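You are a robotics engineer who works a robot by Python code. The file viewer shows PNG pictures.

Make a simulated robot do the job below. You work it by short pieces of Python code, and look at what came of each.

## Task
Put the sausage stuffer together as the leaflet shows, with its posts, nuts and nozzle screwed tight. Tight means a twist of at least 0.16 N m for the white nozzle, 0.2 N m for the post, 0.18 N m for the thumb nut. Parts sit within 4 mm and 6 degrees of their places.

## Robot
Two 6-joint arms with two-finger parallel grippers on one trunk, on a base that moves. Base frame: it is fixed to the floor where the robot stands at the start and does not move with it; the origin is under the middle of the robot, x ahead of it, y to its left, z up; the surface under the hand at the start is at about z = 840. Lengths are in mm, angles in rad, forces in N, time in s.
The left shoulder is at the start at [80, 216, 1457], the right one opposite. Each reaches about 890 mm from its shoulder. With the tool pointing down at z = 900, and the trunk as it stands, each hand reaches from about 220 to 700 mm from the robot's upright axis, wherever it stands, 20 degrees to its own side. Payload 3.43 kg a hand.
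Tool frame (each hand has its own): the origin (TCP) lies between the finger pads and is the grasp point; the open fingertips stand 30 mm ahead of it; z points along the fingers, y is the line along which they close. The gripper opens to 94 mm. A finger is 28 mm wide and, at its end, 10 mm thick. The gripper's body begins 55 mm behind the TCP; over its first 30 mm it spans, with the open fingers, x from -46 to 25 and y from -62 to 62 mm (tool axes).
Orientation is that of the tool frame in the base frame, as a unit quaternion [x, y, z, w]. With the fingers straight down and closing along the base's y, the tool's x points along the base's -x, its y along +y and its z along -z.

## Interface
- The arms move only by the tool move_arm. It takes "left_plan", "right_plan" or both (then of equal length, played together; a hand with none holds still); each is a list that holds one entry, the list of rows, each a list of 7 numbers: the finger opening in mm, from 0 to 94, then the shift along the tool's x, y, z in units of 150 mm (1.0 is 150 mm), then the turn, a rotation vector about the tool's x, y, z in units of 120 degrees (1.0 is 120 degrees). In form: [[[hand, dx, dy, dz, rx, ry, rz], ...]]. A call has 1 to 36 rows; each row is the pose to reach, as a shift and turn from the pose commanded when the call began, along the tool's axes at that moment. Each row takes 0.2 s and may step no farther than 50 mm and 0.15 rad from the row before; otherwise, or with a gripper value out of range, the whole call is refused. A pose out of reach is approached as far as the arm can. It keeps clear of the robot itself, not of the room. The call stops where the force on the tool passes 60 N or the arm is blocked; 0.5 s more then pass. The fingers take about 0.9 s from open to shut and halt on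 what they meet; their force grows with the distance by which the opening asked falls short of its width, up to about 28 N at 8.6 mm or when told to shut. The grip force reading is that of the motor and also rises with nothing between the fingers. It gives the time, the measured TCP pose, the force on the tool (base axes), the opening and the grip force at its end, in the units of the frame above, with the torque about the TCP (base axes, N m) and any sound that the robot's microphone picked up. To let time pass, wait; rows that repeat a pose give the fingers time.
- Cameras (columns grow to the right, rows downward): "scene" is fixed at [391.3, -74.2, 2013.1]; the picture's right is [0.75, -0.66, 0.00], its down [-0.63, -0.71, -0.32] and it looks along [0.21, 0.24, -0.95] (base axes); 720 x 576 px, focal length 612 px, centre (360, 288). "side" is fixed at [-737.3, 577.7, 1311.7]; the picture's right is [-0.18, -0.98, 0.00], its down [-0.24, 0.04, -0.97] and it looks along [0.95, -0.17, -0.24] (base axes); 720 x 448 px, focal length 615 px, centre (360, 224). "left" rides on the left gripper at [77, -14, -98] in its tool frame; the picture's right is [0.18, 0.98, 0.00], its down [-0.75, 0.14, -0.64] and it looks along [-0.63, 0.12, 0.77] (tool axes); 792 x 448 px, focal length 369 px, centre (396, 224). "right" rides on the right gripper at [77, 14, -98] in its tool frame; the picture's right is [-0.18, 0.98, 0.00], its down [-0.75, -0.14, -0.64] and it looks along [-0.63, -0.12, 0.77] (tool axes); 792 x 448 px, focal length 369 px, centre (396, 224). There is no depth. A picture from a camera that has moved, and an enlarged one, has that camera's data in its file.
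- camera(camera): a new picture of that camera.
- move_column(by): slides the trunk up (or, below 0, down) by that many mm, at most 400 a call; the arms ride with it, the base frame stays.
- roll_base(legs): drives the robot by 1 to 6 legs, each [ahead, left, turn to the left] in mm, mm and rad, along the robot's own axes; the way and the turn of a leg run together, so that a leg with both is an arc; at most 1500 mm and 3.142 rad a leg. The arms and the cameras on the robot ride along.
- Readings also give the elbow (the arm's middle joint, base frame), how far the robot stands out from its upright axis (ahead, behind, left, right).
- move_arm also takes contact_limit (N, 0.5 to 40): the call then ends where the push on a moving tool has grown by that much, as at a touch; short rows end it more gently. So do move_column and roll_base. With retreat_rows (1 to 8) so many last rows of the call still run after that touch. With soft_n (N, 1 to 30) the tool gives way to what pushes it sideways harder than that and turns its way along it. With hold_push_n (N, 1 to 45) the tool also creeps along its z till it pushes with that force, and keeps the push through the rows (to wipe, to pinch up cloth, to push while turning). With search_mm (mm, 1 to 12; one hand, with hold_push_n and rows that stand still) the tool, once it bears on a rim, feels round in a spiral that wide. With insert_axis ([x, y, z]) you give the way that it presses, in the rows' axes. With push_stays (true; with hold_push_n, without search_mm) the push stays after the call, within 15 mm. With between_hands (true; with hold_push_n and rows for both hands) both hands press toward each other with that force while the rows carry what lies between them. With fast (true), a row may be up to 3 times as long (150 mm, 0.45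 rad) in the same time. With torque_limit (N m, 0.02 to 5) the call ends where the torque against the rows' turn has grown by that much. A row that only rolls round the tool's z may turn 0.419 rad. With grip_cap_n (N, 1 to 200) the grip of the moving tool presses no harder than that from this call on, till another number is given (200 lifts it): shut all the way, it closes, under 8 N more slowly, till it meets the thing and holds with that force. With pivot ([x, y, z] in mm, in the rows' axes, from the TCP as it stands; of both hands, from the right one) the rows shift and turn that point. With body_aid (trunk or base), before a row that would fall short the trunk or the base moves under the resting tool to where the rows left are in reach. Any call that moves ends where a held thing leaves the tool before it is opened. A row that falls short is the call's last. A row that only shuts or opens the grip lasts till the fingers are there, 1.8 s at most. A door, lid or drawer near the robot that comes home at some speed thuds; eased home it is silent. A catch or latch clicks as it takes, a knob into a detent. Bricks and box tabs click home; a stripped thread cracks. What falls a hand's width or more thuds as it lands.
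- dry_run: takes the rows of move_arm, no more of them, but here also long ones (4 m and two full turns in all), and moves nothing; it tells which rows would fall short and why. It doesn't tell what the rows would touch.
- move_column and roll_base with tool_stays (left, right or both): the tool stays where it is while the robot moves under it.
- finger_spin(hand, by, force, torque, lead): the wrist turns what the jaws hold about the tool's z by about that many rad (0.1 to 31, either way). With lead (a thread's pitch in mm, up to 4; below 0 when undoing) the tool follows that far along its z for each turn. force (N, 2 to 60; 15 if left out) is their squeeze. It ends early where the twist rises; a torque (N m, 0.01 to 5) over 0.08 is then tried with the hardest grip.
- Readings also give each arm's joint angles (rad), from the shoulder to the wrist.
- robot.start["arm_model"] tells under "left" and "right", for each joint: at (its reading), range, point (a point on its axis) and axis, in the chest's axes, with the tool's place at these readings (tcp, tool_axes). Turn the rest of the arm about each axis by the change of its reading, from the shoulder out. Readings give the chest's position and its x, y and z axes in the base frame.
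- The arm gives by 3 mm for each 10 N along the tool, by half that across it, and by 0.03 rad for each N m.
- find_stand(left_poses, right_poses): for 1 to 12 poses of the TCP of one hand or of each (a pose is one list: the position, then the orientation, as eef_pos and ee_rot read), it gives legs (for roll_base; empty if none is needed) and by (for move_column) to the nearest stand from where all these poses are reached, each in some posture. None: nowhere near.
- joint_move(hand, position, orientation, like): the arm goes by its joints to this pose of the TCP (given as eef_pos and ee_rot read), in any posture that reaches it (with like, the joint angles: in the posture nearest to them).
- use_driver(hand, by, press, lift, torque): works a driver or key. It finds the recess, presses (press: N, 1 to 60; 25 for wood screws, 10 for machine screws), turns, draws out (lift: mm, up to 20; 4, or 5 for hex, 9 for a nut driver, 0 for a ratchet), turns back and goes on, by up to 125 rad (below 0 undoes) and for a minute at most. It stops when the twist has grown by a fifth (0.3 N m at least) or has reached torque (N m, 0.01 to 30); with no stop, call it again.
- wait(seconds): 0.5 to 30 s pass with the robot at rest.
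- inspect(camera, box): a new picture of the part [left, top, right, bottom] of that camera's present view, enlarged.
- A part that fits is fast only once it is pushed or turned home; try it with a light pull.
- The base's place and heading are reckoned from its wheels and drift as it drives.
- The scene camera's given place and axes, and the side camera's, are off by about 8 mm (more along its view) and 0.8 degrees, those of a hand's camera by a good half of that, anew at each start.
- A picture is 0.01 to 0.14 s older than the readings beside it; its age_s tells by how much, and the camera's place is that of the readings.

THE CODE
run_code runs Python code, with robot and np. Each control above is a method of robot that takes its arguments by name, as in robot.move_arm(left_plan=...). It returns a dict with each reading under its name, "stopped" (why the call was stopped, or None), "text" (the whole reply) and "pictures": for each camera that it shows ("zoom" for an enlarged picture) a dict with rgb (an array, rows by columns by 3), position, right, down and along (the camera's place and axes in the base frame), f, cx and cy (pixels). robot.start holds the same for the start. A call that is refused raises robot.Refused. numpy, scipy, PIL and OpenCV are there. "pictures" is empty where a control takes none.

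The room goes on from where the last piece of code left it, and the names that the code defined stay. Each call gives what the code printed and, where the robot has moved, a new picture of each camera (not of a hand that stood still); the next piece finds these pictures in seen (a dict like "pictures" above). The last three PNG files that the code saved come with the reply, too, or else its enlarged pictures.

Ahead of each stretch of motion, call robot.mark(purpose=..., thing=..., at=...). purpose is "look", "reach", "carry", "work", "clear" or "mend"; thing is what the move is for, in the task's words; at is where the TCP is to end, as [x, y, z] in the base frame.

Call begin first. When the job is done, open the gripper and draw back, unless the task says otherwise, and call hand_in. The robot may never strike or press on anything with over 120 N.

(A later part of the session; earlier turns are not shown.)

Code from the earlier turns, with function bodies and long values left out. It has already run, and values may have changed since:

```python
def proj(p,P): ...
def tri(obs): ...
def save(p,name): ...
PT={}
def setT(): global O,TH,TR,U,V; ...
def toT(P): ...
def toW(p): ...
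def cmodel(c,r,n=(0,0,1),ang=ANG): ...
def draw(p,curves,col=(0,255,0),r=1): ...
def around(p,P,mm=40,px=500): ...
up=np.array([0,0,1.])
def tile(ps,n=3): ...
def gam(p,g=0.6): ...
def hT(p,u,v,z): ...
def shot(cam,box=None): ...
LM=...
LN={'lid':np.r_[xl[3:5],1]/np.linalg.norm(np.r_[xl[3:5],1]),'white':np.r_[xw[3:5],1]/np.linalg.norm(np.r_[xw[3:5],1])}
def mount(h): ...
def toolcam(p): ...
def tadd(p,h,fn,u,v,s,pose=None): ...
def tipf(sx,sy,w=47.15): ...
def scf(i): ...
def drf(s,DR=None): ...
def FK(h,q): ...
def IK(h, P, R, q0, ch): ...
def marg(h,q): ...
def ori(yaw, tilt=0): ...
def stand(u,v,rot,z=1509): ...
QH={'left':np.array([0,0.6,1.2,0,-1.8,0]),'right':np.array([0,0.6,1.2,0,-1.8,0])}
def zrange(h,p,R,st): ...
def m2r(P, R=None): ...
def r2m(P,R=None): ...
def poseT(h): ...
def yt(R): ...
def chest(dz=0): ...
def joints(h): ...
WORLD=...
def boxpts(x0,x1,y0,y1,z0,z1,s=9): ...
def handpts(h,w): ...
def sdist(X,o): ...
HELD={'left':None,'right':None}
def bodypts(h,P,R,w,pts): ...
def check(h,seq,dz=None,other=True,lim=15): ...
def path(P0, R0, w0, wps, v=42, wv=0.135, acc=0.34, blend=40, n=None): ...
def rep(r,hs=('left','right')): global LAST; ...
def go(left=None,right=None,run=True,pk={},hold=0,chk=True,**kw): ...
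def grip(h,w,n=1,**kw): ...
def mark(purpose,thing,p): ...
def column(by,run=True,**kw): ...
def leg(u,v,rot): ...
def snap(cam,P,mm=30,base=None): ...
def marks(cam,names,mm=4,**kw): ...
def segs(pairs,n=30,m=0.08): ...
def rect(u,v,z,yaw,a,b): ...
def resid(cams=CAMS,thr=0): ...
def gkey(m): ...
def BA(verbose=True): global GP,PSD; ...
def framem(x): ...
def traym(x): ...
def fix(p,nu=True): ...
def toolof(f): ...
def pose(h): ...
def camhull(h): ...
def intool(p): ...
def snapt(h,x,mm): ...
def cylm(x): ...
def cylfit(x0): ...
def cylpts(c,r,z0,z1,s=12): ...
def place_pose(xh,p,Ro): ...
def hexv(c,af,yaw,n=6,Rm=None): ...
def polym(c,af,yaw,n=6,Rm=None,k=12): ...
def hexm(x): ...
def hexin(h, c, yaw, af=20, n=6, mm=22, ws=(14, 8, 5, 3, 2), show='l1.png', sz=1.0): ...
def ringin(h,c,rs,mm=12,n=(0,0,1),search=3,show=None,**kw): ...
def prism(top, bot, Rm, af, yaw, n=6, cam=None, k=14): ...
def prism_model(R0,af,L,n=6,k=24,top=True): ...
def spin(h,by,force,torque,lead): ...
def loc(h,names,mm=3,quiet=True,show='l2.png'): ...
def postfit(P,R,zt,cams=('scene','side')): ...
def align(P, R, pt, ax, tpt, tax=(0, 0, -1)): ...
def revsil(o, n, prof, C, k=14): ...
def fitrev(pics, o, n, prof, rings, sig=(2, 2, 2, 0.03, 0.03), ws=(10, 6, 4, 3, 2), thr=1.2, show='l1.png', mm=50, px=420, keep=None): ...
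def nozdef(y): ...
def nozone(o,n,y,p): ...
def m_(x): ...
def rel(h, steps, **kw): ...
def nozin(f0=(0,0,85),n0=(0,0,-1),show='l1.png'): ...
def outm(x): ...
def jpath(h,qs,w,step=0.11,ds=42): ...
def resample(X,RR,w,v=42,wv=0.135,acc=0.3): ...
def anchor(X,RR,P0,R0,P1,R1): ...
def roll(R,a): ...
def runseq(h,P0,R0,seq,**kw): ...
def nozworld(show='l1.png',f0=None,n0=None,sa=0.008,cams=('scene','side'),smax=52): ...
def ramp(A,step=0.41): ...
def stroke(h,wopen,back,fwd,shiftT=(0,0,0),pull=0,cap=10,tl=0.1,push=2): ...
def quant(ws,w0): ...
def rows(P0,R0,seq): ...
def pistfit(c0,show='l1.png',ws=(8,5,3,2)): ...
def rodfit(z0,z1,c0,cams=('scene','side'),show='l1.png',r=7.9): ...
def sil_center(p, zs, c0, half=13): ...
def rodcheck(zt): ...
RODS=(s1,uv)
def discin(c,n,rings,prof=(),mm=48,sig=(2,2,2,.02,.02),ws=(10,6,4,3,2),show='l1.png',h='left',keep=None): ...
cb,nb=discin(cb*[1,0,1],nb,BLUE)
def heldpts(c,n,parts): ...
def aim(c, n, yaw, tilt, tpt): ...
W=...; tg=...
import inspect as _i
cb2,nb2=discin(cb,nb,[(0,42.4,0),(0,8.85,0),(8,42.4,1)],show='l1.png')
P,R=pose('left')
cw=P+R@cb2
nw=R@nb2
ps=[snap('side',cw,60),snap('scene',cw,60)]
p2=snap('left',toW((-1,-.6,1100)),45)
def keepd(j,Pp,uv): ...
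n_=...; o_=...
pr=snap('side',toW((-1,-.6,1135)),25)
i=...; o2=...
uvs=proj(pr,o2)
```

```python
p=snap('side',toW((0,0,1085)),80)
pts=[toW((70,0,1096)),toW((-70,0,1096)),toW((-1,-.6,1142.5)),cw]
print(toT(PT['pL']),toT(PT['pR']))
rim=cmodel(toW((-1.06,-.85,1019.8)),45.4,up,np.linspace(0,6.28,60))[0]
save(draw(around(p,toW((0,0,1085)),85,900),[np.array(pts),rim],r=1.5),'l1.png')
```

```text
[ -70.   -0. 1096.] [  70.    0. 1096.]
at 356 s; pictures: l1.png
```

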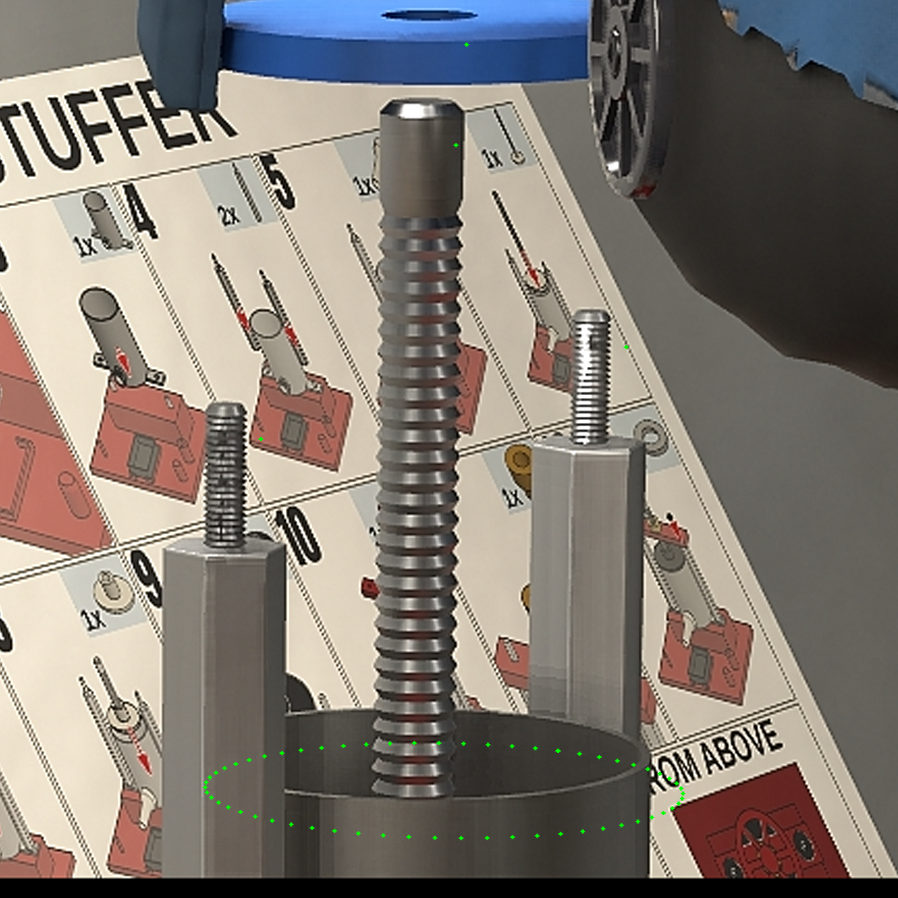

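```python
ps=[fix(p) for p in ps]; pr=fix(pr)
o_,n_,i=fitrev(ps,cw,nw,[],[(0,42.4,0),(0,8.85,0),(8,42.4,1)],sig=(2,2,2,.01,.01),ws=(12,8,5,3,2),show='l1.png',mm=55,px=600,keep=keepd); print('disc',toT(o_),n_,i)
o2,n2,i=fitrev([pr],toW((-1,-.6,1143.5)),[0,0,-1],[[(3,8),(18,8)]],[(0,5.5,0)],sig=(2,2,2,.003,.003),ws=(12,8,6,4,3),show='l2.png',mm=22,px=500); print('rod side',toT(o2),i)
uvs=proj(pr,o2); X,e=tri([(pr,*uvs),(RODS[0],*RODS[1])]); print(toT(X),e)
print(loc('left',['cyl2','pL','white','bar2'],show='l3.png') if False else '')
print(LM.keys())
```

```text
disc [  -0.88   -0.82 1159.96] [ 0.01  0.   -1.  ] {'n': 134, 'inl': 0.87, 'med': 0.31}
rod side [  -0.65   -0.86 1143.91] {'n': 88, 'inl': 0.7, 'med': 0.34}
[  -1.05   -1.16 1143.94] [np.float64(0.08258384608684365), np.float64(0.08258384608694899)]

dict_keys(['studL', 'studR', 'bar1', 'bar2', 'barc', 'sock', 'brass', 'blue', 'nut1', 'nut2', 'yel', 'w1', 'w2', 'earR', 'earL', 'lid', 'white', 'grn', 'x1r', 'x1l', 'x2r', 'x2l', 'x3r', 'x3l', 'x4r', 'x5r', 'x6r', 'cylrim', 'noz', 'gpeg', 'wheel', 'pist', 'ps1', 'ps2', 'cyl2', 'pL', 'pR', 'cyl3', 'rod'])
at 356 s; pictures: l1.png, l2.png
```

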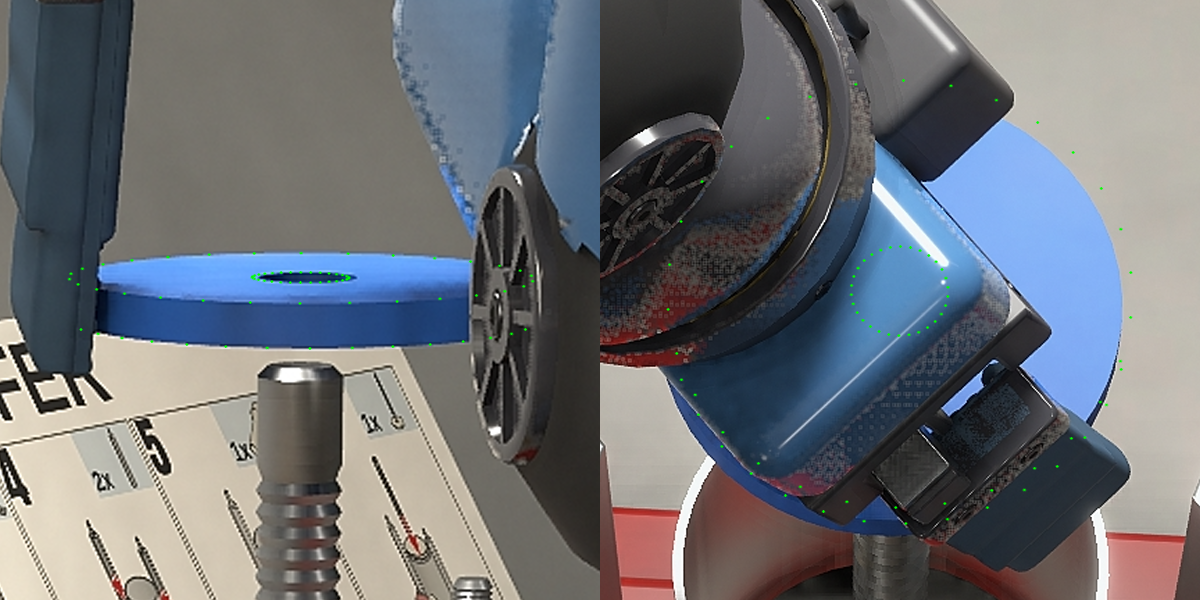

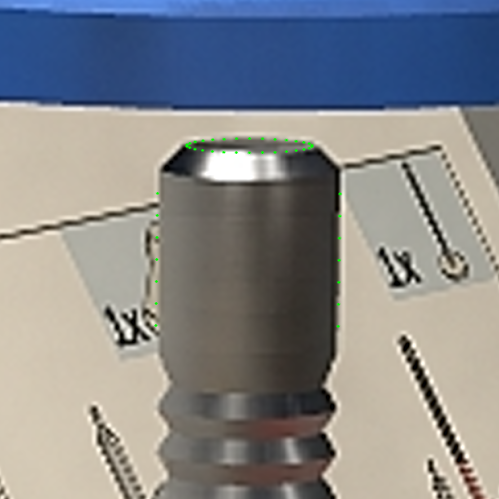

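```python
PT['rod']=X.copy()
import cv2
p=ps[1]; im=p['rgb'].astype(float); bl=cv2.GaussianBlur(im[...,2]-im[...,0],(0,0),1.0)
from scipy.ndimage import map_coordinates
pts=[]
for a in np.radians(np.arange(-180,180,4)):
    d=np.array([np.cos(a),np.sin(a),0]); rr=np.arange(37,48,.05)
    uv=np.array([proj(p,toW(np.array([-1.5,-1.5,1160])+r_*d)) for r_ in rr]); v=map_coordinates(bl,[uv[:,1],uv[:,0]],order=1); g=map_coordinates(im[...,0],[uv[:,1],uv[:,0]],order=1)
    if v[:30].min()>60 and v[-30:].max()<5 and g[-30:].min()>150:
        th=(v[:30].mean()+v[-30:].mean())/2; k=np.argmax(v<th); pts.append((np.degrees(a),rr[k]))
print(np.array(pts).round(2).tolist())
ph=snapt('left',cb2,90); print(ph.keys())
save(around(ps[0],o_,14,500),'l1.png')
print(hT(ps[0],*proj(ps[0],o_),1160) if False else '')
```

```text
[[-32.0, 42.65], [-28.0, 42.45], [-24.0, 42.25], [-20.0, 42.05], [-16.0, 41.8], [-12.0, 41.65], [-8.0, 41.45], [-4.0, 41.4], [0.0, 41.2], [4.0, 41.15], [8.0, 41.0], [12.0, 40.9], [16.0, 40.85], [20.0, 40.75], [24.0, 40.7], [28.0, 40.65], [32.0, 40.6], [36.0, 40.55], [40.0, 40.55], [44.0, 40.45], [48.0, 40.5], [52.0, 40.45], [56.0, 40.5], [60.0, 40.45], [64.0, 40.4]]
dict_keys(['position', 'right', 'down', 'along', 'f', 'cx', 'cy', 'age_s', 'rgb', 'cam', 'stand', 'fixed'])
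at 356 s; pictures: l1.png
```

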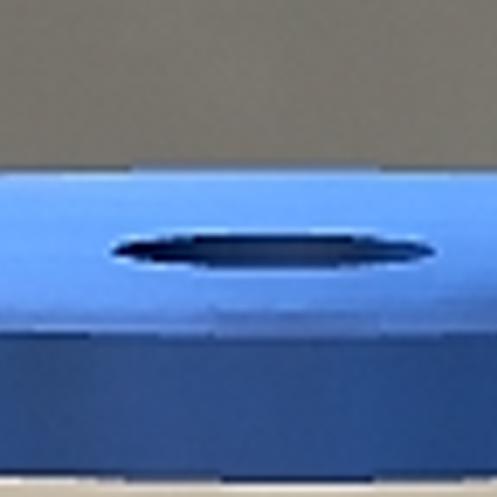

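```python
cb,nb=cb2,nb2
pT,R=poseT('left'); d=np.array([-1.05+2.3,-1.1+3.1,0])
t1=pT+d+[0,0,-4]; t2=pT+d+[0,0.2,1074-1160.2]
mark('carry','blue disc',t2)
r=go(left=[(t1,None,None,4),(t1+[0,0,-12],None,None,4),(t2,None,None,5)],chk=False,contact_limit=5)
P,R=pose('left'); print(toT(P+R@cb))
```

```text
t 360.6 stopped None chest z 1507.8 ["left joints allow a turn about the tool's z of: [2.967, -2.967]"]
  left [  -6.93   -7.28 1093.1 ] ytr [-47.99  20.04   0.04] F [0.01 1.56 0.7 ] M [ 0.03 -0.    0.01] w 83.5 gf 13.3 q [-0.26  0.33  1.72 -0.01 -1.69  0.01]
[  -0.55   -1.38 1074.02]
at 361 s; pictures: scene, left, side
```

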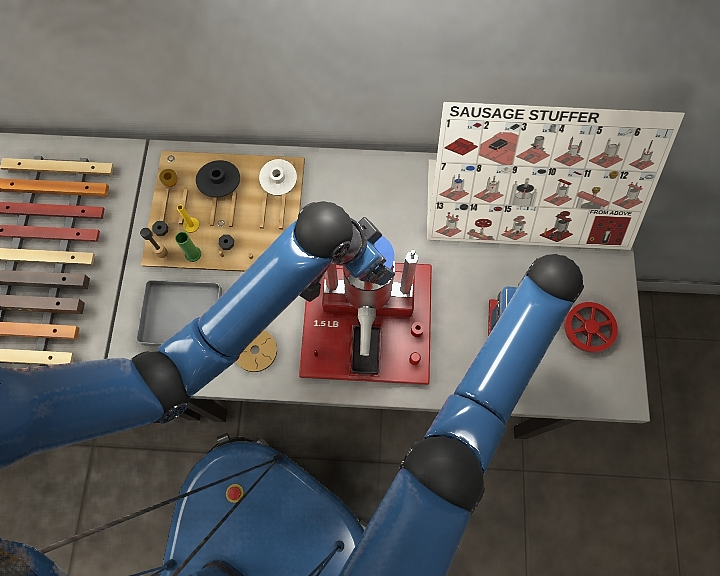

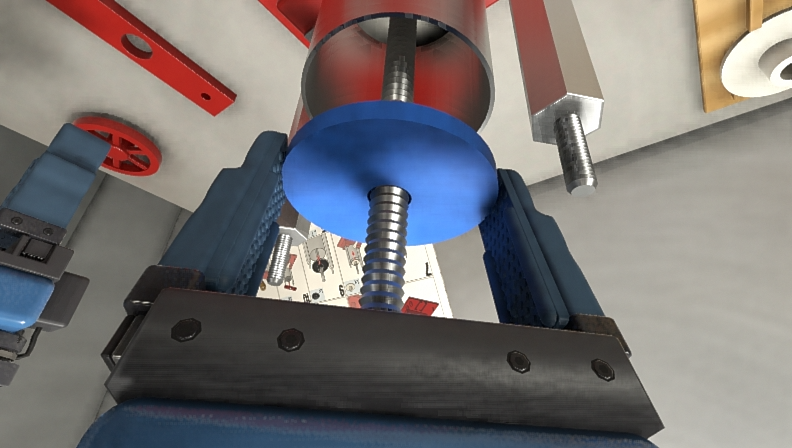

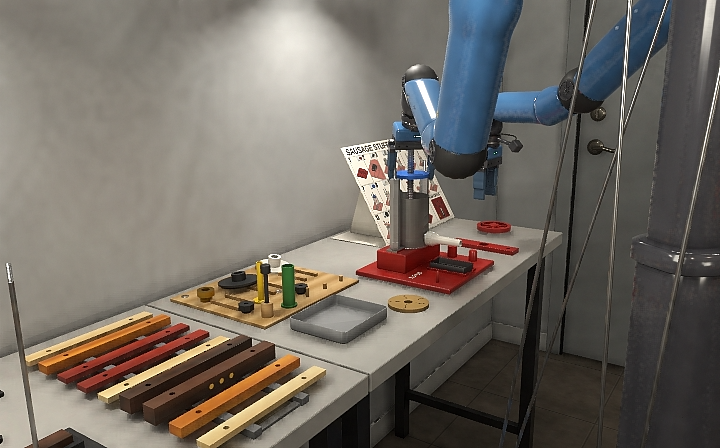

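```python
cb2,nb2=discin(cb,nb,[(0,42.4,0),(8,42.4,1)],show='l1.png')
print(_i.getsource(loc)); print(LM['cyl2'],LM['cyl3'],LM['pL'])
Pl,Rl=loc('left',['cyl2','pL'],show='l2.png'); print(toT(Pl+Rl@cb2),Rl@nb2)
p=fix(snap('side',toW((0,0,1100)),70))
save(around(p,toW((0,0,1100)),70,700),'l3.png')
```

```text
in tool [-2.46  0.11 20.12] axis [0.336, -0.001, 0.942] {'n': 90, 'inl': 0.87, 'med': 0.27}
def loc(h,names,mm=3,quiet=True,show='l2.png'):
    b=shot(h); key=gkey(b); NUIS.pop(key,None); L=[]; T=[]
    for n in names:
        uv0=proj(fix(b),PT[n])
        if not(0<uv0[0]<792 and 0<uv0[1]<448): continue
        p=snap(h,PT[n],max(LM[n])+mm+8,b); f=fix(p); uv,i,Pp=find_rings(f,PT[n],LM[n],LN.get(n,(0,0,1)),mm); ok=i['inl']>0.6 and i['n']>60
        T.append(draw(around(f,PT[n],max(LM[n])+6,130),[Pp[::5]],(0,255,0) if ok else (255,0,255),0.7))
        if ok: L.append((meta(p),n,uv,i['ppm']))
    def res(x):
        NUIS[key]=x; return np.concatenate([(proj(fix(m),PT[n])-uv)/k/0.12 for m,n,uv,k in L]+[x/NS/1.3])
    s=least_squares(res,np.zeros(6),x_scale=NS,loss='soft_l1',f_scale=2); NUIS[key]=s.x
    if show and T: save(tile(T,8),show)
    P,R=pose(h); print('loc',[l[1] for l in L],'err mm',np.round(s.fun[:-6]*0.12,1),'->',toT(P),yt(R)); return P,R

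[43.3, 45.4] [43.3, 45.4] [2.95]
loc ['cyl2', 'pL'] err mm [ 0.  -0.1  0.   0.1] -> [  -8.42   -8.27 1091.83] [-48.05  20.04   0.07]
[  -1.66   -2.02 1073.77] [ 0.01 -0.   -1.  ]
at 361 s; pictures: l1.png, l2.png, l3.png
```

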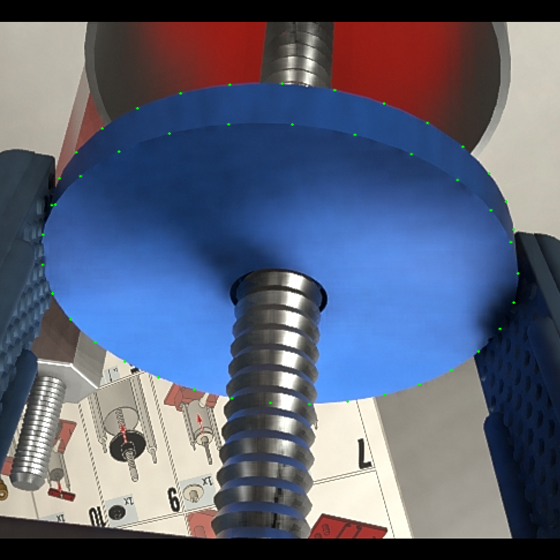

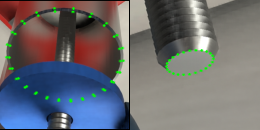

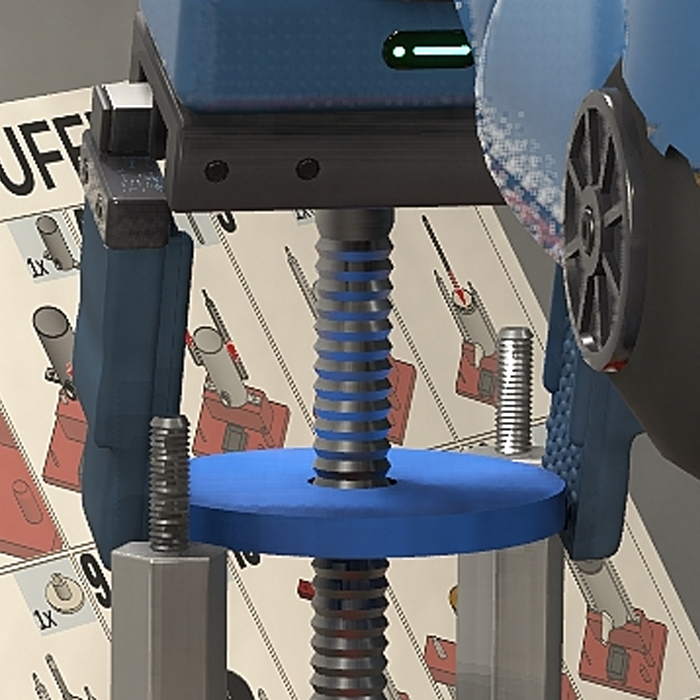

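```python
pT,R=poseT('left'); t=pT+[0.4,0.8,-1.5]
mark('clear','blue disc',t)
dl=R.T@(toW(t)-toW(pT))
r=rel('left',[(70,*dl,0,0,0),(70,*dl,0,0,0),(70,*dl,0,0,0),(94,*dl,0,0,0)])
print(r['text'][-700:])
HELD['left']=None
p=fix(snap('left',toW((0,0,1000)),70)); save(around(p,toW((0,0,1000)),70,600),'l1.png')
```

```text
t 361.8 stopped None chest z 1507.8 ["left joints allow a turn about the tool's z of: [2.967, -2.967]"]
  left [  -7.15   -7.63 1092.3 ] ytr [-48.1   19.92   0.06] F [ 0.35 -0.78  0.5 ] M [ 0.02  0.01 -0.01] w 94.0 gf 0.1 q [-0.26  0.33  1.71 -0.01 -1.69  0.01]
1.688, 0.01]
left_elbow: [269.7, 213.9, 1174.8]
right_eef_pos: [776.4, -39.7, 1011.8]
right_ee_rot: [-0.37, 0.929, 0.0, 0.001]
right_contact_force: [-1.0, 0.4, -0.3]
right_mean force: [-0.09, 0.07, -0.05]
right_moment: [0.0, -0.01, 0.04]
right_grip_width: 60.1
right_grip_force: 0.0
right_joint angles: [-0.065, 0.754, 0.0, 0.775, 0.002, -1.527, -0.49]
right_elbow: [467.9, -128.6, 1269.9]
left joints allow a turn about the tool's z of: [2.967, -2.967]
trunk travel left (down, up): [-838.0, 2.0]
robot x, y, heading: [83.3, -1.0, 0.204]
stands out: [718.0, 406.0, 329.0, 327.0]
chest position: [84.3, -2.8, 1507.8]
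chest axes: [[0.9792, 0.2028, -0.0003], [-0.2028, 0.9792, 0.0], [0.0003, 0.0, 1.0]]
at 362 s; pictures: scene, left, side, l1.png
```

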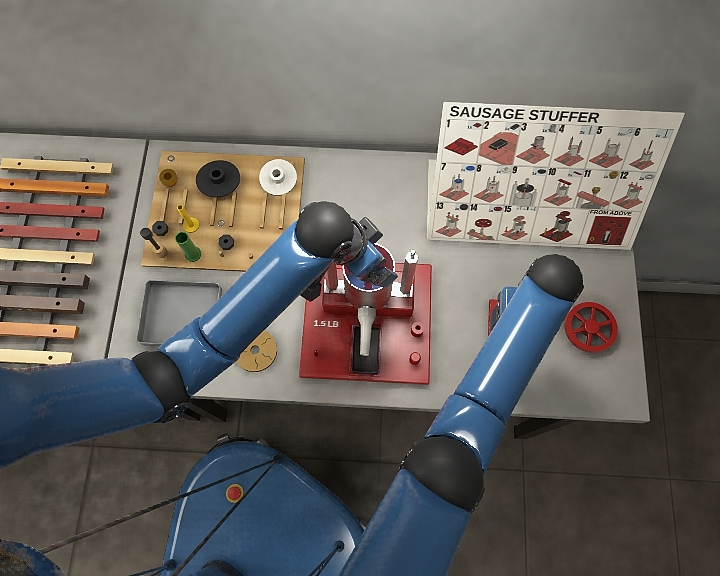

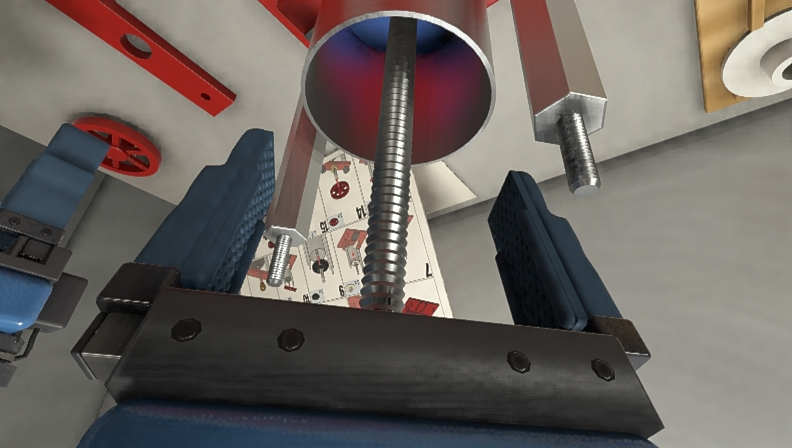

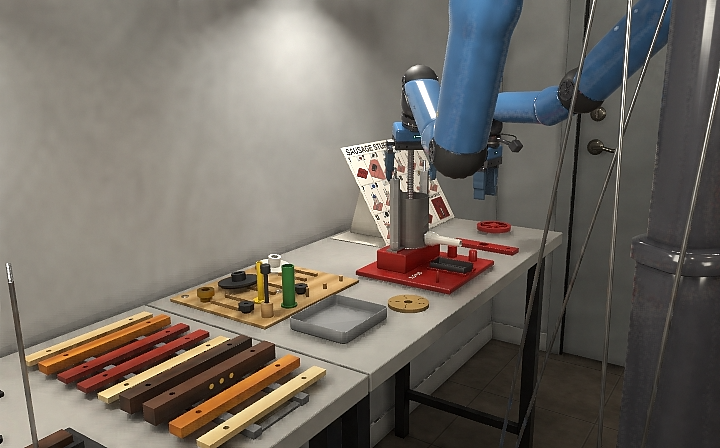

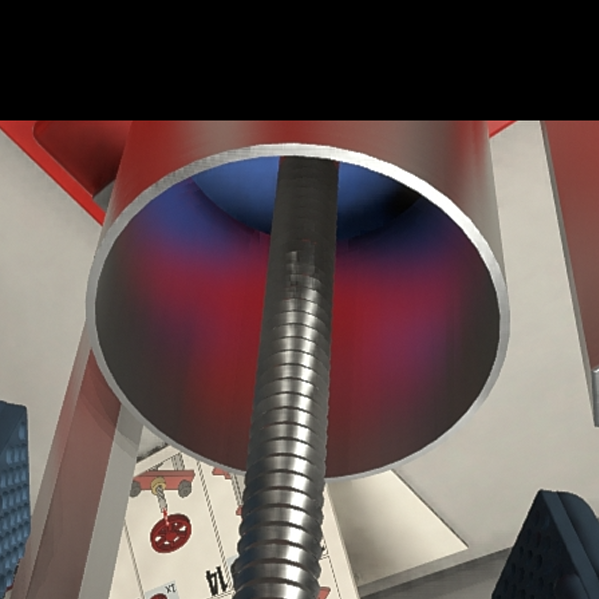

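```python
print(r['text'][:500])
Pl,Rl=loc('left',['cyl2','pL'],show=None)
p=fix(snap('left',toW((0,0,940)),50))
L=[cmodel(toW((-1.06,-.85,z)),42.4,up,np.linspace(0,6.28,90))[0] for z in (915,923,931,939)]
save(gam(draw(around(p,toW((-1,20,925)),50,700),L,r=.7)) if False else draw(around(p,toW((-1,20,925)),50,700),L,r=.7),'l1.png')
print(toT(PT['white']),LN['white'],LM['white'],toT(PT['lid']),LN['lid'],LM['lid'])
```

```text
t: 361.8
left_eef_pos: [640.1, 198.2, 1092.3]
left_ee_rot: [0.02, 0.985, -0.003, 0.173]
left_contact_force: [-0.3, -0.8, 0.5]
left_mean force: [-0.13, 0.12, -0.25]
left_moment: [0.02, -0.01, -0.01]
left_grip_width: 94.0
left_grip_force: 0.1
left_joint angles: [-0.257, 0.326, 0.0, 1.709, -0.005, -1.688, 0.01]
left_elbow: [269.7, 213.9, 1174.8]
right_eef_pos: [776.4, -39.7, 1011.8]
right_ee_rot: [-0.37, 0.929, 0.0, 0.001]
right_contact_force: [-1.0, 0.4, -0.3]
right_mean force: [-0.09, 0.07, -0.05
loc ['cyl2', 'pL'] err mm [-0.  0.  0. -0.] -> [  -7.62   -7.68 1091.06] [-48.04  19.87   0.09]
[-206.08  251.03  879.76] [-0.11 -0.11  0.99] [8.9, 14.95] [-333.37  246.11  875.36] [0.09 0.09 0.99] [9.4, 15.95]
at 362 s; pictures: l1.png
```

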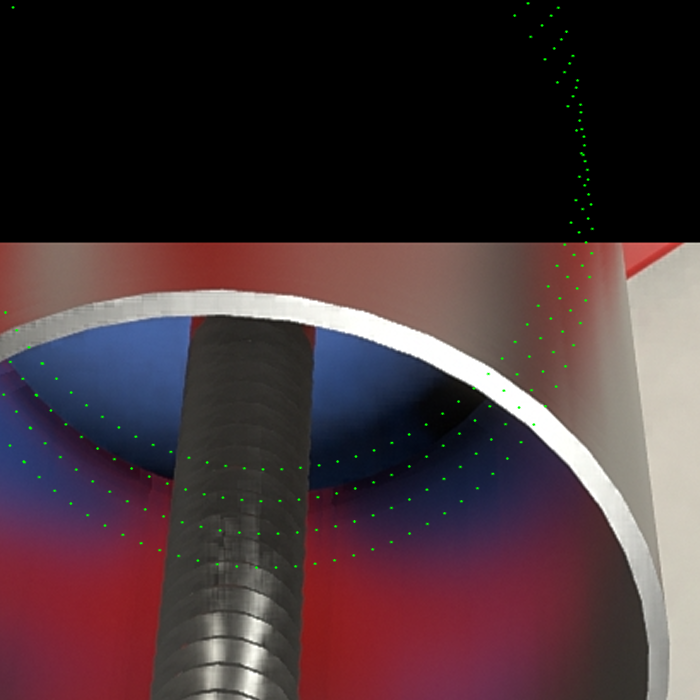

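```python
WORLD['rod']=('c',-1.05,-1.15,8,904,1144); WORLD['cyl']=('c',-1,-.85,45.5,900,1019.8)
def nrm(tau,flip=False):
    t=np.radians(tau); return np.array([np.sin(t)*(-1 if flip else 1),0,np.cos(t)])
def graspT(topT,ndown,yaw,tau,c,flip=False):
    # tool pose whose point c lies at topT and whose axis nrm(tau) lies along ndown (world)
    R=ori(yaw,tau)
    if flip: R=roll(R,np.pi) if abs(roll(np.eye(3),np.pi)[0,0]+1)<1e-6 else roll(R,180)
    n=nrm(tau,flip); return align(np.zeros(3),R,R@c,R@n,topT,ndown)
def evalpose(h,pT,R,w,z,st=None,skip=(),q0=None,lim=15,held=None):
    ch=(chest()[0]*[1,1,0]+[0,0,z],chest()[1]) if st is None else stand(*st,z)
    q,e,pts=IK(h,toW(pT),R,QH[h] if q0 is None else q0,ch); old=HELD[h]; HELD[h]=held; X,r=bodypts(h,toW(pT),R,w,pts); HELD[h]=old
    near={n:round(float((sdist(X,o)-r).min()),1) for n,o in WORLD.items() if n not in skip}
    return round(e,1),marg(h,q).min().round(2),q.round(2),{k:v for k,v in near.items() if v<lim}
for name,hh in (('white',23),('lid',16)):
  for tau in (40,45):
    n=nrm(tau); c=np.array([14,0,30])-n*(hh-2)
    for yaw in (-45,-30,-15,0,15,30):
        pT,R=graspT(toT(PT[name]),-np.array(LN[name]),yaw,tau,c)
        for z in (1508,1460,1410):
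            e=evalpose('left',pT,R,50,z,skip=(name,name+'h'))
            if e[0]<1 and e[1]>0: break
        print(name,tau,yaw,z,yt(R).round(0),e)
```

```text
white 40 -45 1508 [-45.  47.   6.] (np.float64(0.0), np.float64(0.06), array([ 0.4 ,  0.65,  0.31,  1.06, -0.4 , -1.52]), {'board': 10.1, 'rail0': 8.3, 'rail1': 2.3})
white 40 -30 1508 [-30.  48.   5.] (np.float64(0.0), np.float64(0.29), array([ 0.33,  0.53,  0.54,  0.54, -0.27, -0.76]), {'board': 11.3, 'rail0': 7.5, 'rail1': 3.7})
white 40 -15 1508 [-15.  49.   2.] (np.float64(0.0), np.float64(0.3), array([ 0.26,  0.51,  0.55, -0.4 , -0.23,  0.41]), {'board': 12.6, 'rail0': 6.5, 'rail1': 5.7})
white 40 0 1508 [-0. 49. -0.] (np.float64(0.0), np.float64(0.14), array([ 0.18,  0.6 ,  0.39, -1.08, -0.35,  1.33]), {'board': 14.0, 'rail0': 5.5, 'rail1': 7.1})
white 40 15 1460 [15. 49. -2.] (np.float64(0.0), np.float64(0.47), array([ 0.12,  0.52,  0.72, -0.84, -0.71,  1.27]), {'board': 12.6, 'rail0': 4.5, 'rail1': 7.5})
white 40 30 1460 [30. 48. -5.] (np.float64(0.0), np.float64(0.09), array([ 0.07,  0.72,  0.34, -1.02, -0.8 ,  1.72]), {'board': 11.2, 'rail0': 3.1, 'rail1': 7.6})
white 45 -45 1460 [-45.  52.   6.] (np.float64(0.0), np.float64(0.58), array([ 0.42,  0.43,  0.83,  0.79, -0.58, -1.19]), {'board': 10.1, 'nut2': 9.6, 'rail0': 8.3, 'rail1': 2.3})
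white 45 -30 1508 [-30.  53.   5.] (np.float64(0.0), np.float64(0.25), array([ 0.34,  0.51,  0.5 ,  1.03, -0.19, -1.25]), {'board': 11.3, 'nut2': 4.7, 'rail0': 7.5, 'rail1': 3.7})
white 45 -15 1508 [-15.  54.   2.] (np.float64(0.0), np.float64(0.27), array([ 0.25,  0.5 ,  0.52, -0.85, -0.12,  0.87]), {'board': 12.6, 'peg1': 14.6, 'rail0': 6.5, 'rail1': 5.7})
white 45 0 1460 [-0. 54. -0.] (np.float64(0.0), np.float64(0.61), array([ 0.17,  0.4 ,  0.86, -0.79, -0.49,  0.99]), {'board': 14.0, 'peg2': 12.1, 'rail0': 5.5, 'rail1': 7.1})
white 45 15 1460 [15. 54. -2.] (np.float64(0.0), np.float64(0.43), array([ 0.1 ,  0.51,  0.68, -1.03, -0.68,  1.45]), {'board': 12.6, 'rail0': 4.5, 'rail1': 7.5})
white 45 30 1410 [30. 53. -5.] (np.float64(0.0), np.float64(0.54), array([ 0.05,  0.55,  0.79, -0.95, -0.98,  1.51]), {'board': 11.2, 'rail0': 3.1, 'rail1': 7.6})
lid 40 -45 1460 [-45.  35.  -5.] (np.float64(0.0), np.float64(0.53), array([ 0.66,  0.56,  0.78,  0.59, -1.04, -1.05]), {'board': 13.4, 'rail3': 13.3})
lid 40 -30 1508 [-30.  34.  -4.] (np.float64(0.0), np.float64(0.39), array([ 0.6 ,  0.54,  0.64,  0.5 , -0.75, -0.8 ]), {'board': 14.3, 'yel': 2.1, 'rail3': 13.7})
lid 40 -15 1508 [-15.  33.  -2.] (np.float64(0.0), np.float64(0.53), array([ 0.53,  0.47,  0.78,  0.21, -0.69, -0.32]), {'grn': 7.8, 'yel': 9.8})
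lid 40 0 1508 [ 0. 33. -0.] (np.float64(0.0), np.float64(0.54), array([ 0.46,  0.46,  0.79, -0.12, -0.69,  0.2 ]), {})
lid 40 15 1508 [15. 33.  2.] (np.float64(0.0), np.float64(0.44), array([ 0.39,  0.52,  0.69, -0.41, -0.74,  0.7 ]), {})
lid 40 30 1508 [30. 34.  3.] (np.float64(0.0), np.float64(0.12), array([ 0.33,  0.69,  0.37, -0.67, -0.77,  1.19]), {'board': 14.3})
lid 45 -45 1460 [-45.  40.  -5.] (np.float64(0.0), np.float64(0.55), array([ 0.68,  0.52,  0.8 ,  0.69, -1.  , -1.13]), {'board': 13.4, 'rail3': 13.3})
lid 45 -30 1508 [-30.  39.  -4.] (np.float64(0.0), np.float64(0.44), array([ 0.62,  0.49,  0.69,  0.61, -0.7 , -0.9 ]), {'board': 14.3, 'yel': 4.1, 'rail3': 13.7})
lid 45 -15 1508 [-15.  38.  -2.] (np.float64(0.0), np.float64(0.58), array([ 0.54,  0.42,  0.83,  0.27, -0.61, -0.37]), {'grn': 2.6, 'yel': 10.7})
lid 45 0 1508 [ 0. 38. -0.] (np.float64(0.0), np.float64(0.59), array([ 0.45,  0.41,  0.84, -0.15, -0.6 ,  0.24]), {})
lid 45 15 1508 [15. 38.  2.] (np.float64(0.0), np.float64(0.49), array([ 0.37,  0.47,  0.74, -0.51, -0.68,  0.79]), {})
lid 45 30 1508 [30. 39.  3.] (np.float64(0.0), np.float64(0.18), array([ 0.31,  0.64,  0.43, -0.78, -0.76,  1.29]), {'board': 14.3})
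at 362 s; pictures: none, as the robot has not moved
```

```python
tau=44; n=nrm(tau); cW=np.array([12,0,30])-n*19.6; cL=np.array([12,0,30])-n*12.6
print(cW,cL)
dn=np.array([0,0,-1.])
for z in (1508,1460,1409):
  for yaw in (-25,-15,0):
    for zt in (1185,1023):
        pT,R=graspT((-1.05,-1.1,zt),dn,yaw,tau,cW); print(z,yaw,zt,evalpose('left',pT,R,30,z,lim=20))
for z in (1460,1409):
    for yaw in (-20,-10,0):
        pT,R=graspT(toT(PT['white']),-np.array(LN['white']),yaw,tau,cW); print('white',z,yaw,evalpose('left',pT,R,50,z,skip=('white','whiteh')))
    for yaw in (0,5,10):
        pT,R=graspT(toT(PT['lid']),-np.array(LN['lid']),yaw,tau,cL); print('lid',z,yaw,evalpose('left',pT,R,50,z,skip=('lid','lidh'),lim=25))
print(zrange('right',(258.7,-85,869),ori(-2.36),(-266,-541,34)))
```

```text
[-1.62  0.   15.9 ] [ 3.25  0.   20.94]
1508 -25 1185 (np.float64(0.0), np.float64(0.42), array([-0.41,  0.26,  2.01, -0.38, -1.59,  0.43]), {})
1508 -25 1023 (np.float64(0.0), np.float64(0.88), array([-0.41,  0.11,  1.67, -0.43, -1.13,  0.62]), {'cyl': -17.8, 'postL': 11.3, 'psL': 8.7, 'rod': 7.0})
1508 -15 1185 (np.float64(0.0), np.float64(0.36), array([-0.46,  0.3 ,  1.95, -0.52, -1.64,  0.59]), {})
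1508 -15 1023 (np.float64(0.0), np.float64(0.78), array([-0.46,  0.15,  1.61, -0.55, -1.23,  0.84]), {'cyl': -17.8, 'psL': 18.3, 'rod': 7.1})
1508 0 1185 (np.float64(0.0), np.float64(0.26), array([-0.52,  0.37,  1.83, -0.68, -1.75,  0.82]), {})
1508 0 1023 (np.float64(0.0), np.float64(0.63), array([-0.52,  0.25,  1.49, -0.69, -1.38,  1.12]), {'cyl': -17.8, 'rod': 7.1})
1460 -25 1185 (np.float64(0.0), np.float64(0.29), array([-0.41,  0.34,  2.07, -0.39, -1.72,  0.37]), {})
1460 -25 1023 (np.float64(0.0), np.float64(0.74), array([-0.41,  0.13,  1.79, -0.4 , -1.27,  0.56]), {'cyl': -17.8, 'postL': 11.3, 'psL': 8.7, 'rod': 7.0})
1460 -15 1185 (np.float64(0.0), np.float64(0.24), array([-0.46,  0.37,  2.01, -0.53, -1.76,  0.52]), {})
1460 -15 1023 (np.float64(0.0), np.float64(0.66), array([-0.46,  0.17,  1.74, -0.53, -1.35,  0.76]), {'cyl': -17.8, 'psL': 18.3, 'rod': 7.1})
1460 0 1185 (np.float64(0.0), np.float64(0.16), array([-0.52,  0.45,  1.89, -0.7 , -1.85,  0.74]), {})
1460 0 1023 (np.float64(0.0), np.float64(0.51), array([-0.52,  0.26,  1.61, -0.67, -1.49,  1.03]), {'cyl': -17.8, 'rod': 7.1})
1409 -25 1185 (np.float64(0.0), np.float64(0.15), array([-0.41,  0.44,  2.12, -0.4 , -1.85,  0.31]), {})
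1409 -25 1023 (np.float64(0.0), np.float64(0.6), array([-0.41,  0.17,  1.91, -0.39, -1.41,  0.5 ]), {'cyl': -17.8, 'postL': 11.3, 'psL': 8.7, 'rod': 7.0})
1409 -15 1185 (np.float64(0.0), np.float64(0.12), array([-0.46,  0.48,  2.06, -0.55, -1.89,  0.45]), {})
1409 -15 1023 (np.float64(0.0), np.float64(0.52), array([-0.46,  0.22,  1.85, -0.52, -1.48,  0.68]), {'cyl': -17.8, 'psL': 18.3, 'rod': 7.1})
1409 0 1185 (np.float64(0.0), np.float64(0.06), array([-0.52,  0.54,  1.93, -0.73, -1.95,  0.64]), {})
1409 0 1023 (np.float64(0.0), np.float64(0.4), array([-0.52,  0.3 ,  1.73, -0.67, -1.61,  0.94]), {'cyl': -17.8, 'rod': 7.1})
white 1460 -20 (np.float64(0.0), np.float64(0.69), array([ 0.28,  0.36,  0.94, -0.02, -0.38, -0.05]), {'board': 11.9, 'peg1': 14.7, 'rail0': 6.7, 'rail1': 4.7})
white 1460 -10 (np.float64(0.0), np.float64(0.67), array([ 0.22,  0.37,  0.92, -0.45, -0.41,  0.51]), {'board': 12.9, 'rail0': 6.0, 'rail1': 6.0})
white 1460 0 (np.float64(0.0), np.float64(0.62), array([ 0.17,  0.4 ,  0.87, -0.75, -0.51,  0.95]), {'board': 13.8, 'peg2': 11.6, 'rail0': 5.3, 'rail1': 6.9})
lid 1460 0 (np.float64(0.0), np.float64(0.85), array([ 0.46,  0.35,  1.1 , -0.11, -0.81,  0.19]), {'table': 23.3, 'board': 16.6, 'rail3': 24.9})
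lid 1460 5 (np.float64(0.0), np.float64(0.84), array([ 0.43,  0.36,  1.09, -0.22, -0.83,  0.35]), {'table': 23.0, 'board': 16.3, 'yel': 24.9})
lid 1460 10 (np.float64(0.0), np.float64(0.81), array([ 0.4 ,  0.37,  1.06, -0.31, -0.85,  0.5 ]), {'table': 22.6, 'board': 15.9, 'yel': 23.8})
white 1409 -20 (np.float64(0.0), np.float64(0.94), array([ 0.28,  0.3 ,  1.19, -0.01, -0.57, -0.05]), {'board': 11.9, 'peg1': 14.7, 'rail0': 6.7, 'rail1': 4.7})
white 1409 -10 (np.float64(0.0), np.float64(0.92), array([ 0.22,  0.31,  1.17, -0.31, -0.59,  0.36]), {'board': 12.9, 'rail0': 6.0, 'rail1': 6.0})
white 1409 0 (np.float64(0.0), np.float64(0.88), array([ 0.17,  0.34,  1.13, -0.56, -0.67,  0.73]), {'board': 13.8, 'peg2': 11.6, 'rail0': 5.3, 'rail1': 6.9})
lid 1409 0 (np.float64(0.0), np.float64(1.02), array([ 0.46,  0.33,  1.3 , -0.1 , -0.99,  0.17]), {'table': 23.3, 'board': 16.6, 'rail3': 24.9})
lid 1409 5 (np.float64(0.0), np.float64(1.01), array([ 0.43,  0.33,  1.29, -0.19, -1.  ,  0.3 ]), {'table': 23.0, 'board': 16.3, 'yel': 24.9})
lid 1409 10 (np.float64(0.0), np.float64(0.98), array([ 0.4 ,  0.35,  1.27, -0.28, -1.02,  0.43]), {'table': 22.6, 'board': 15.9, 'yel': 23.8})
((1384, 0.58), 1209)
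at 362 s; pictures: none, as the robot has not moved
```

```python
gW,RW=graspT(toT(PT['white']),-np.array(LN['white']),-18,tau,cW)
zT=lambda R: TR.T@R[:,2]
preW=gW-zT(RW)*25+[0,0,22]
pT,R=poseT('left'); DZ=-118
Wp=[(pT+[0,0,100],None,94,30),((-80,90,1180),ori(-36,32),70),(preW-[0,0,DZ],RW,52)]
s=go(left=Wp,run=False,pk=dict(blend=30))
print(gW,preW,yt(RW))
print(evalpose('left',preW,RW,52,1390))
print(evalpose('right',np.array([256.5,-83.7,1012.4+DZ]),pose('right')[1],60,1390))
print(evalpose('right',np.array([258.7,-85,869.5]),pose('right')[1],60,1390))
```

```text
left 15 rows; ikerr 0.0 margins [1.6  1.37 0.68 2.8  0.09 2.98] qend [ 0.27  0.23  1.47 -0.06 -0.78  0.01] near {'rod': (8.3, 5)}
every row is in reach
[-209.86  237.93  888.1 ] [-215.23  218.77  925.22] [-17.79  52.75   2.8 ]
(np.float64(0.0), np.float64(1.09), array([ 0.27,  0.23,  1.47, -0.06, -0.78,  0.01]), {})
(np.float64(0.0), np.float64(0.49), array([-0.07,  0.76,  0.77,  0.  , -1.52, -0.49]), {'bar': 14.2})
(np.float64(0.0), np.float64(0.37), array([-0.06,  0.79,  0.62,  0.  , -1.41, -0.49]), {'table': 1.2, 'bar': 5.1})
at 362 s; pictures: scene, side
```

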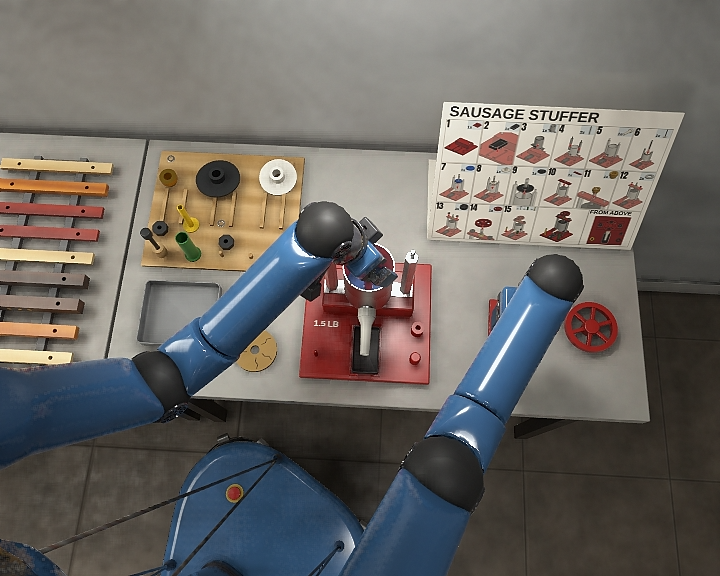

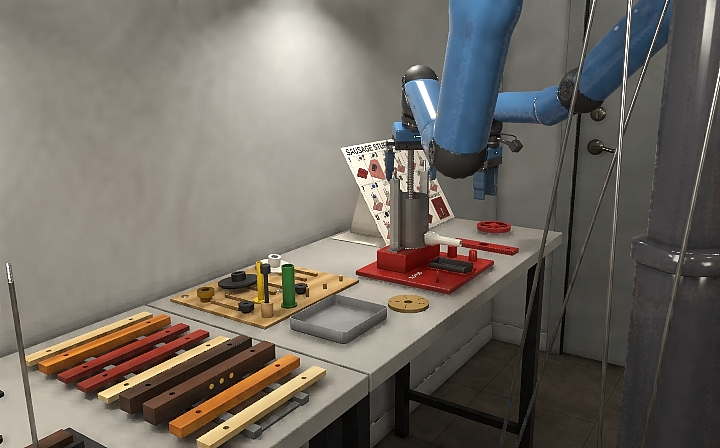

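```python
Wp=[(pT+[-3,-3,106],ori(-47,25),94,30),((-80,90,1186),ori(-36,34),72),(preW-[0,0,DZ],RW,52)]
s=go(left=Wp,run=False,pk=dict(blend=28))
mark('reach','white hub disc',preW)
r=go(left=Wp,pk=dict(blend=28),chk=False)
r=column(DZ)
print(poseT('left')[0],preW)
save(np.zeros((8,8,3),np.uint8),'l1.png')
```

```text
left 15 rows; ikerr 0.0 margins [1.6  1.37 0.63 2.8  0.14 2.98] qend [ 0.27  0.23  1.47 -0.06 -0.78  0.01] near {'rod': (11.0, 0)}
every row is in reach
t 365.7 stopped None chest z 1507.8 ["left joints allow a turn about the tool's z of: [2.967, -2.967]"]
  left [-214.17  221.93 1044.7 ] ytr [-17.94  52.63   2.56] F [ 0.35 -0.5   0.4 ] M [-0.   -0.01  0.02] w 57.0 gf 0.1 q [ 0.27  0.23  1.48 -0.05 -0.79  0.01]
left 6 rows; ikerr 0.0 margins [1.6  1.39 1.1  2.81 1.22 2.99] qend [ 0.27  0.23  1.47 -0.05 -0.79  0.01] near {}
right 6 rows; ikerr 0.0 margins [1.8  1.41 0.51 2.86 0.49 2.51] qend [-0.07  0.76  0.76  0.   -1.52 -0.49] near {'bar': (14.1, 5)}
t 367.7 stopped None chest z 1389.5 []
  left [-214.18  221.22  926.3 ] ytr [-17.94  52.63   2.56] F [-0.35  0.36  0.5 ] M [-0.01  0.02 -0.01] w 51.9 gf 0.2 q [ 0.27  0.23  1.47 -0.05 -0.79  0.01]
  right [256.72 -83.66 894.9 ] ytr [-2.35  0.11 -0.04] F [-0.   -0.14 -0.2 ] M [-0.01  0.01  0.  ] w 60.1 gf 0.1 q [-0.07  0.76  0.77  0.   -1.52 -0.49]
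[-214.31  220.66  925.73] [-215.23  218.77  925.22]
at 368 s; pictures: scene, right, left, side, l1.png
```

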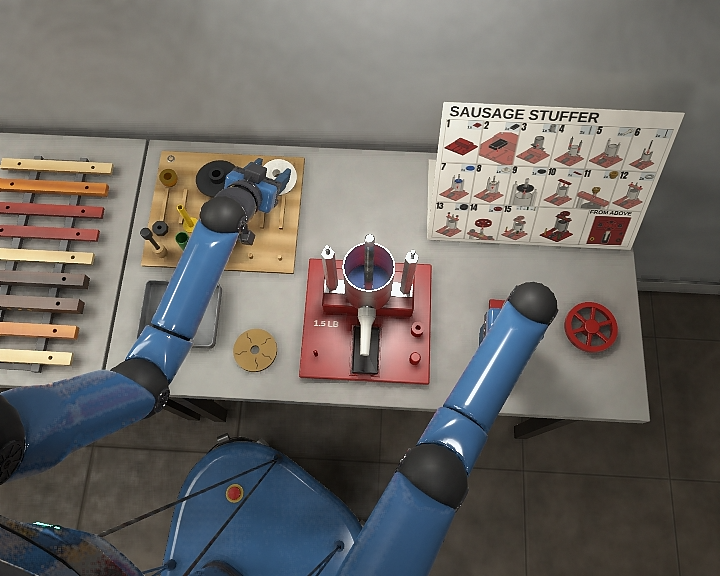

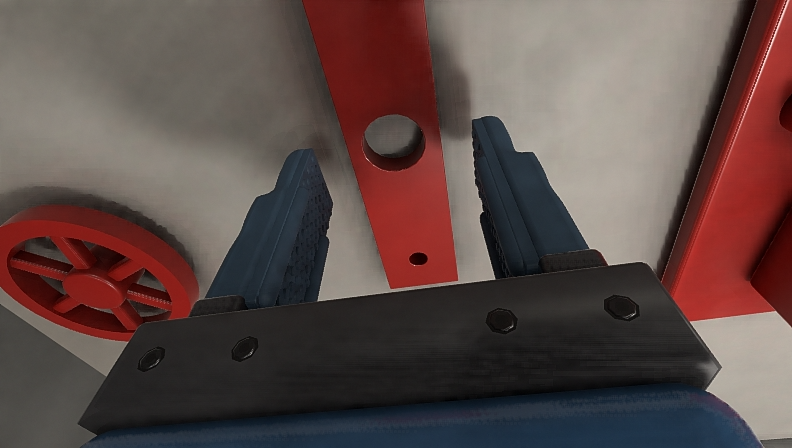

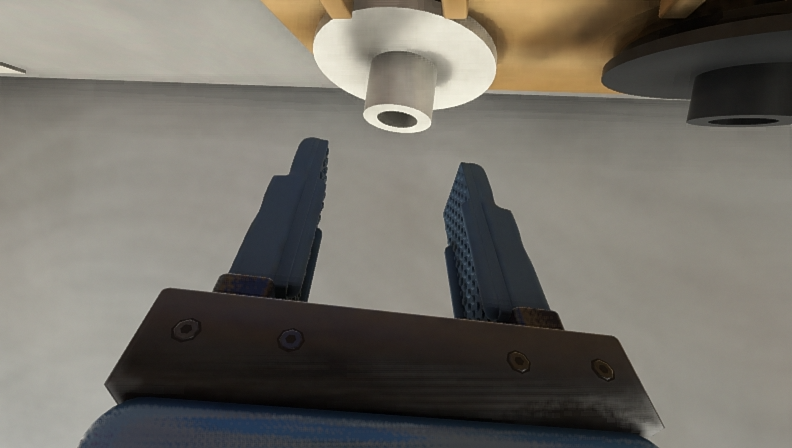

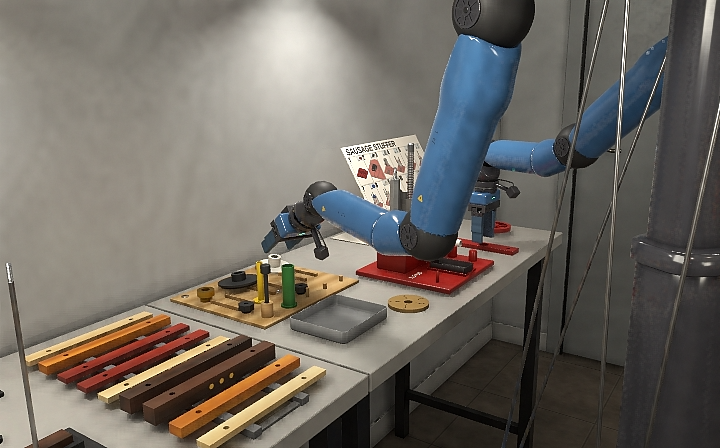

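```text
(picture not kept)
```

```python
P,R=pose('left'); c0=R.T@(PT['white']-P); n0=-R.T@np.array(LN['white']); print(c0,n0)
c1,n1=discin(c0,n0,[(0,14.95,0),(0,8.9,0),(23,40,0),(23,15,1)],prof=[[(2,15),(21,15)]],mm=50,show='l1.png')
print(toT(P+R@c1),R@n1)
p=fix(snap('side',PT['white'],60)); p2=fix(snap('scene',toW((0,0,980)),70))
save(tile([around(p,PT['white']-[0,0,15],60,560),around(p2,toW((0,0,980)),70,560)],2),'l2.png')
```

```text
[17.42 -0.54 52.91] [0.69 0.   0.72]
in tool [16.17  0.07 53.42] axis [0.692, 0.005, 0.722] {'n': 237, 'inl': 0.96, 'med': 0.15}
[-206.28  252.31  880.46] [ 0.11  0.11 -0.99]
at 368 s; pictures: l1.png, l2.png
```

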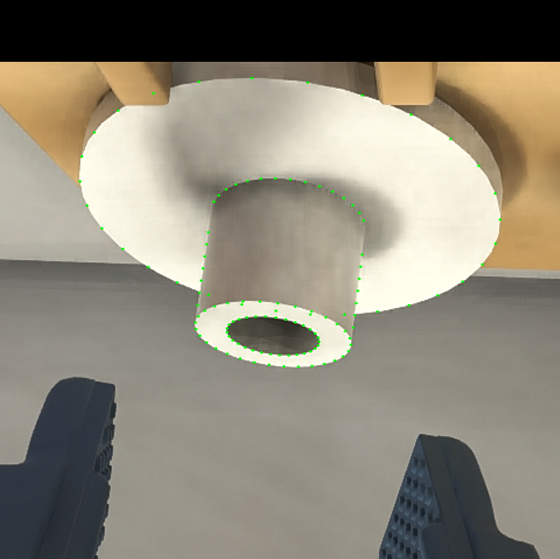

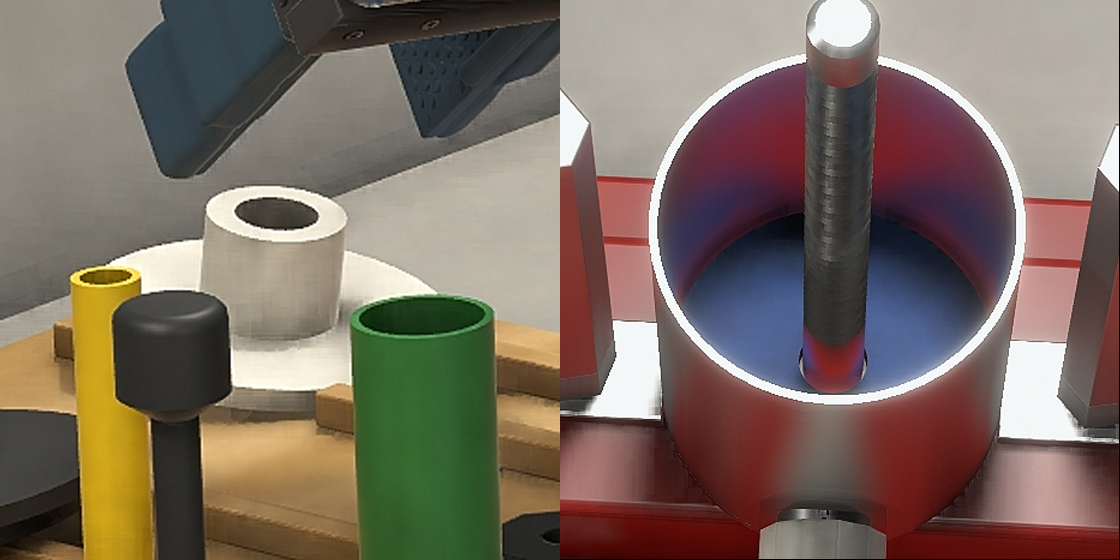

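```python
P,R=pose('left'); t=toT(P+R@(c1-cW))
mark('reach','white hub disc',t)
r=go(left=[(t,None,44,6)],contact_limit=4)
P,R=pose('left')
c2,n2=discin(cW,n1,[(0,14.95,0),(0,8.9,0),(23,40,0),(23,15,1)],prof=[[(2,15),(21,15)]],mm=50,show='l1.png')
```

```text
left 8 rows; ikerr 0.0 margins [1.59 1.39 1.01 2.81 1.24 2.99] qend [ 0.28  0.3   1.26 -0.05 -0.64  0.01] near {'whiteh': (4.5, 7), 'white': (-5.9, 7), 'rail1': (5.0, 7), 'rail0': (7.0, 7), 'board': (13.1, 7)}
t 370.1 stopped None chest z 1389.5 ["left joints allow a turn about the tool's z of: [2.967, -2.967]"]
  left [-208.84  239.25  889.  ] ytr [-17.9   52.51   2.7 ] F [0.35 0.07 1.1 ] M [ 0.03 -0.01 -0.02] w 43.8 gf 0.3 q [ 0.27  0.29  1.27 -0.06 -0.64  0.01]
in tool [-3.04 -0.24 15.53] axis [0.692, 0.003, 0.722] {'n': 230, 'inl': 0.87, 'med': 0.2}
at 370 s; pictures: scene, left, side, l1.png
```

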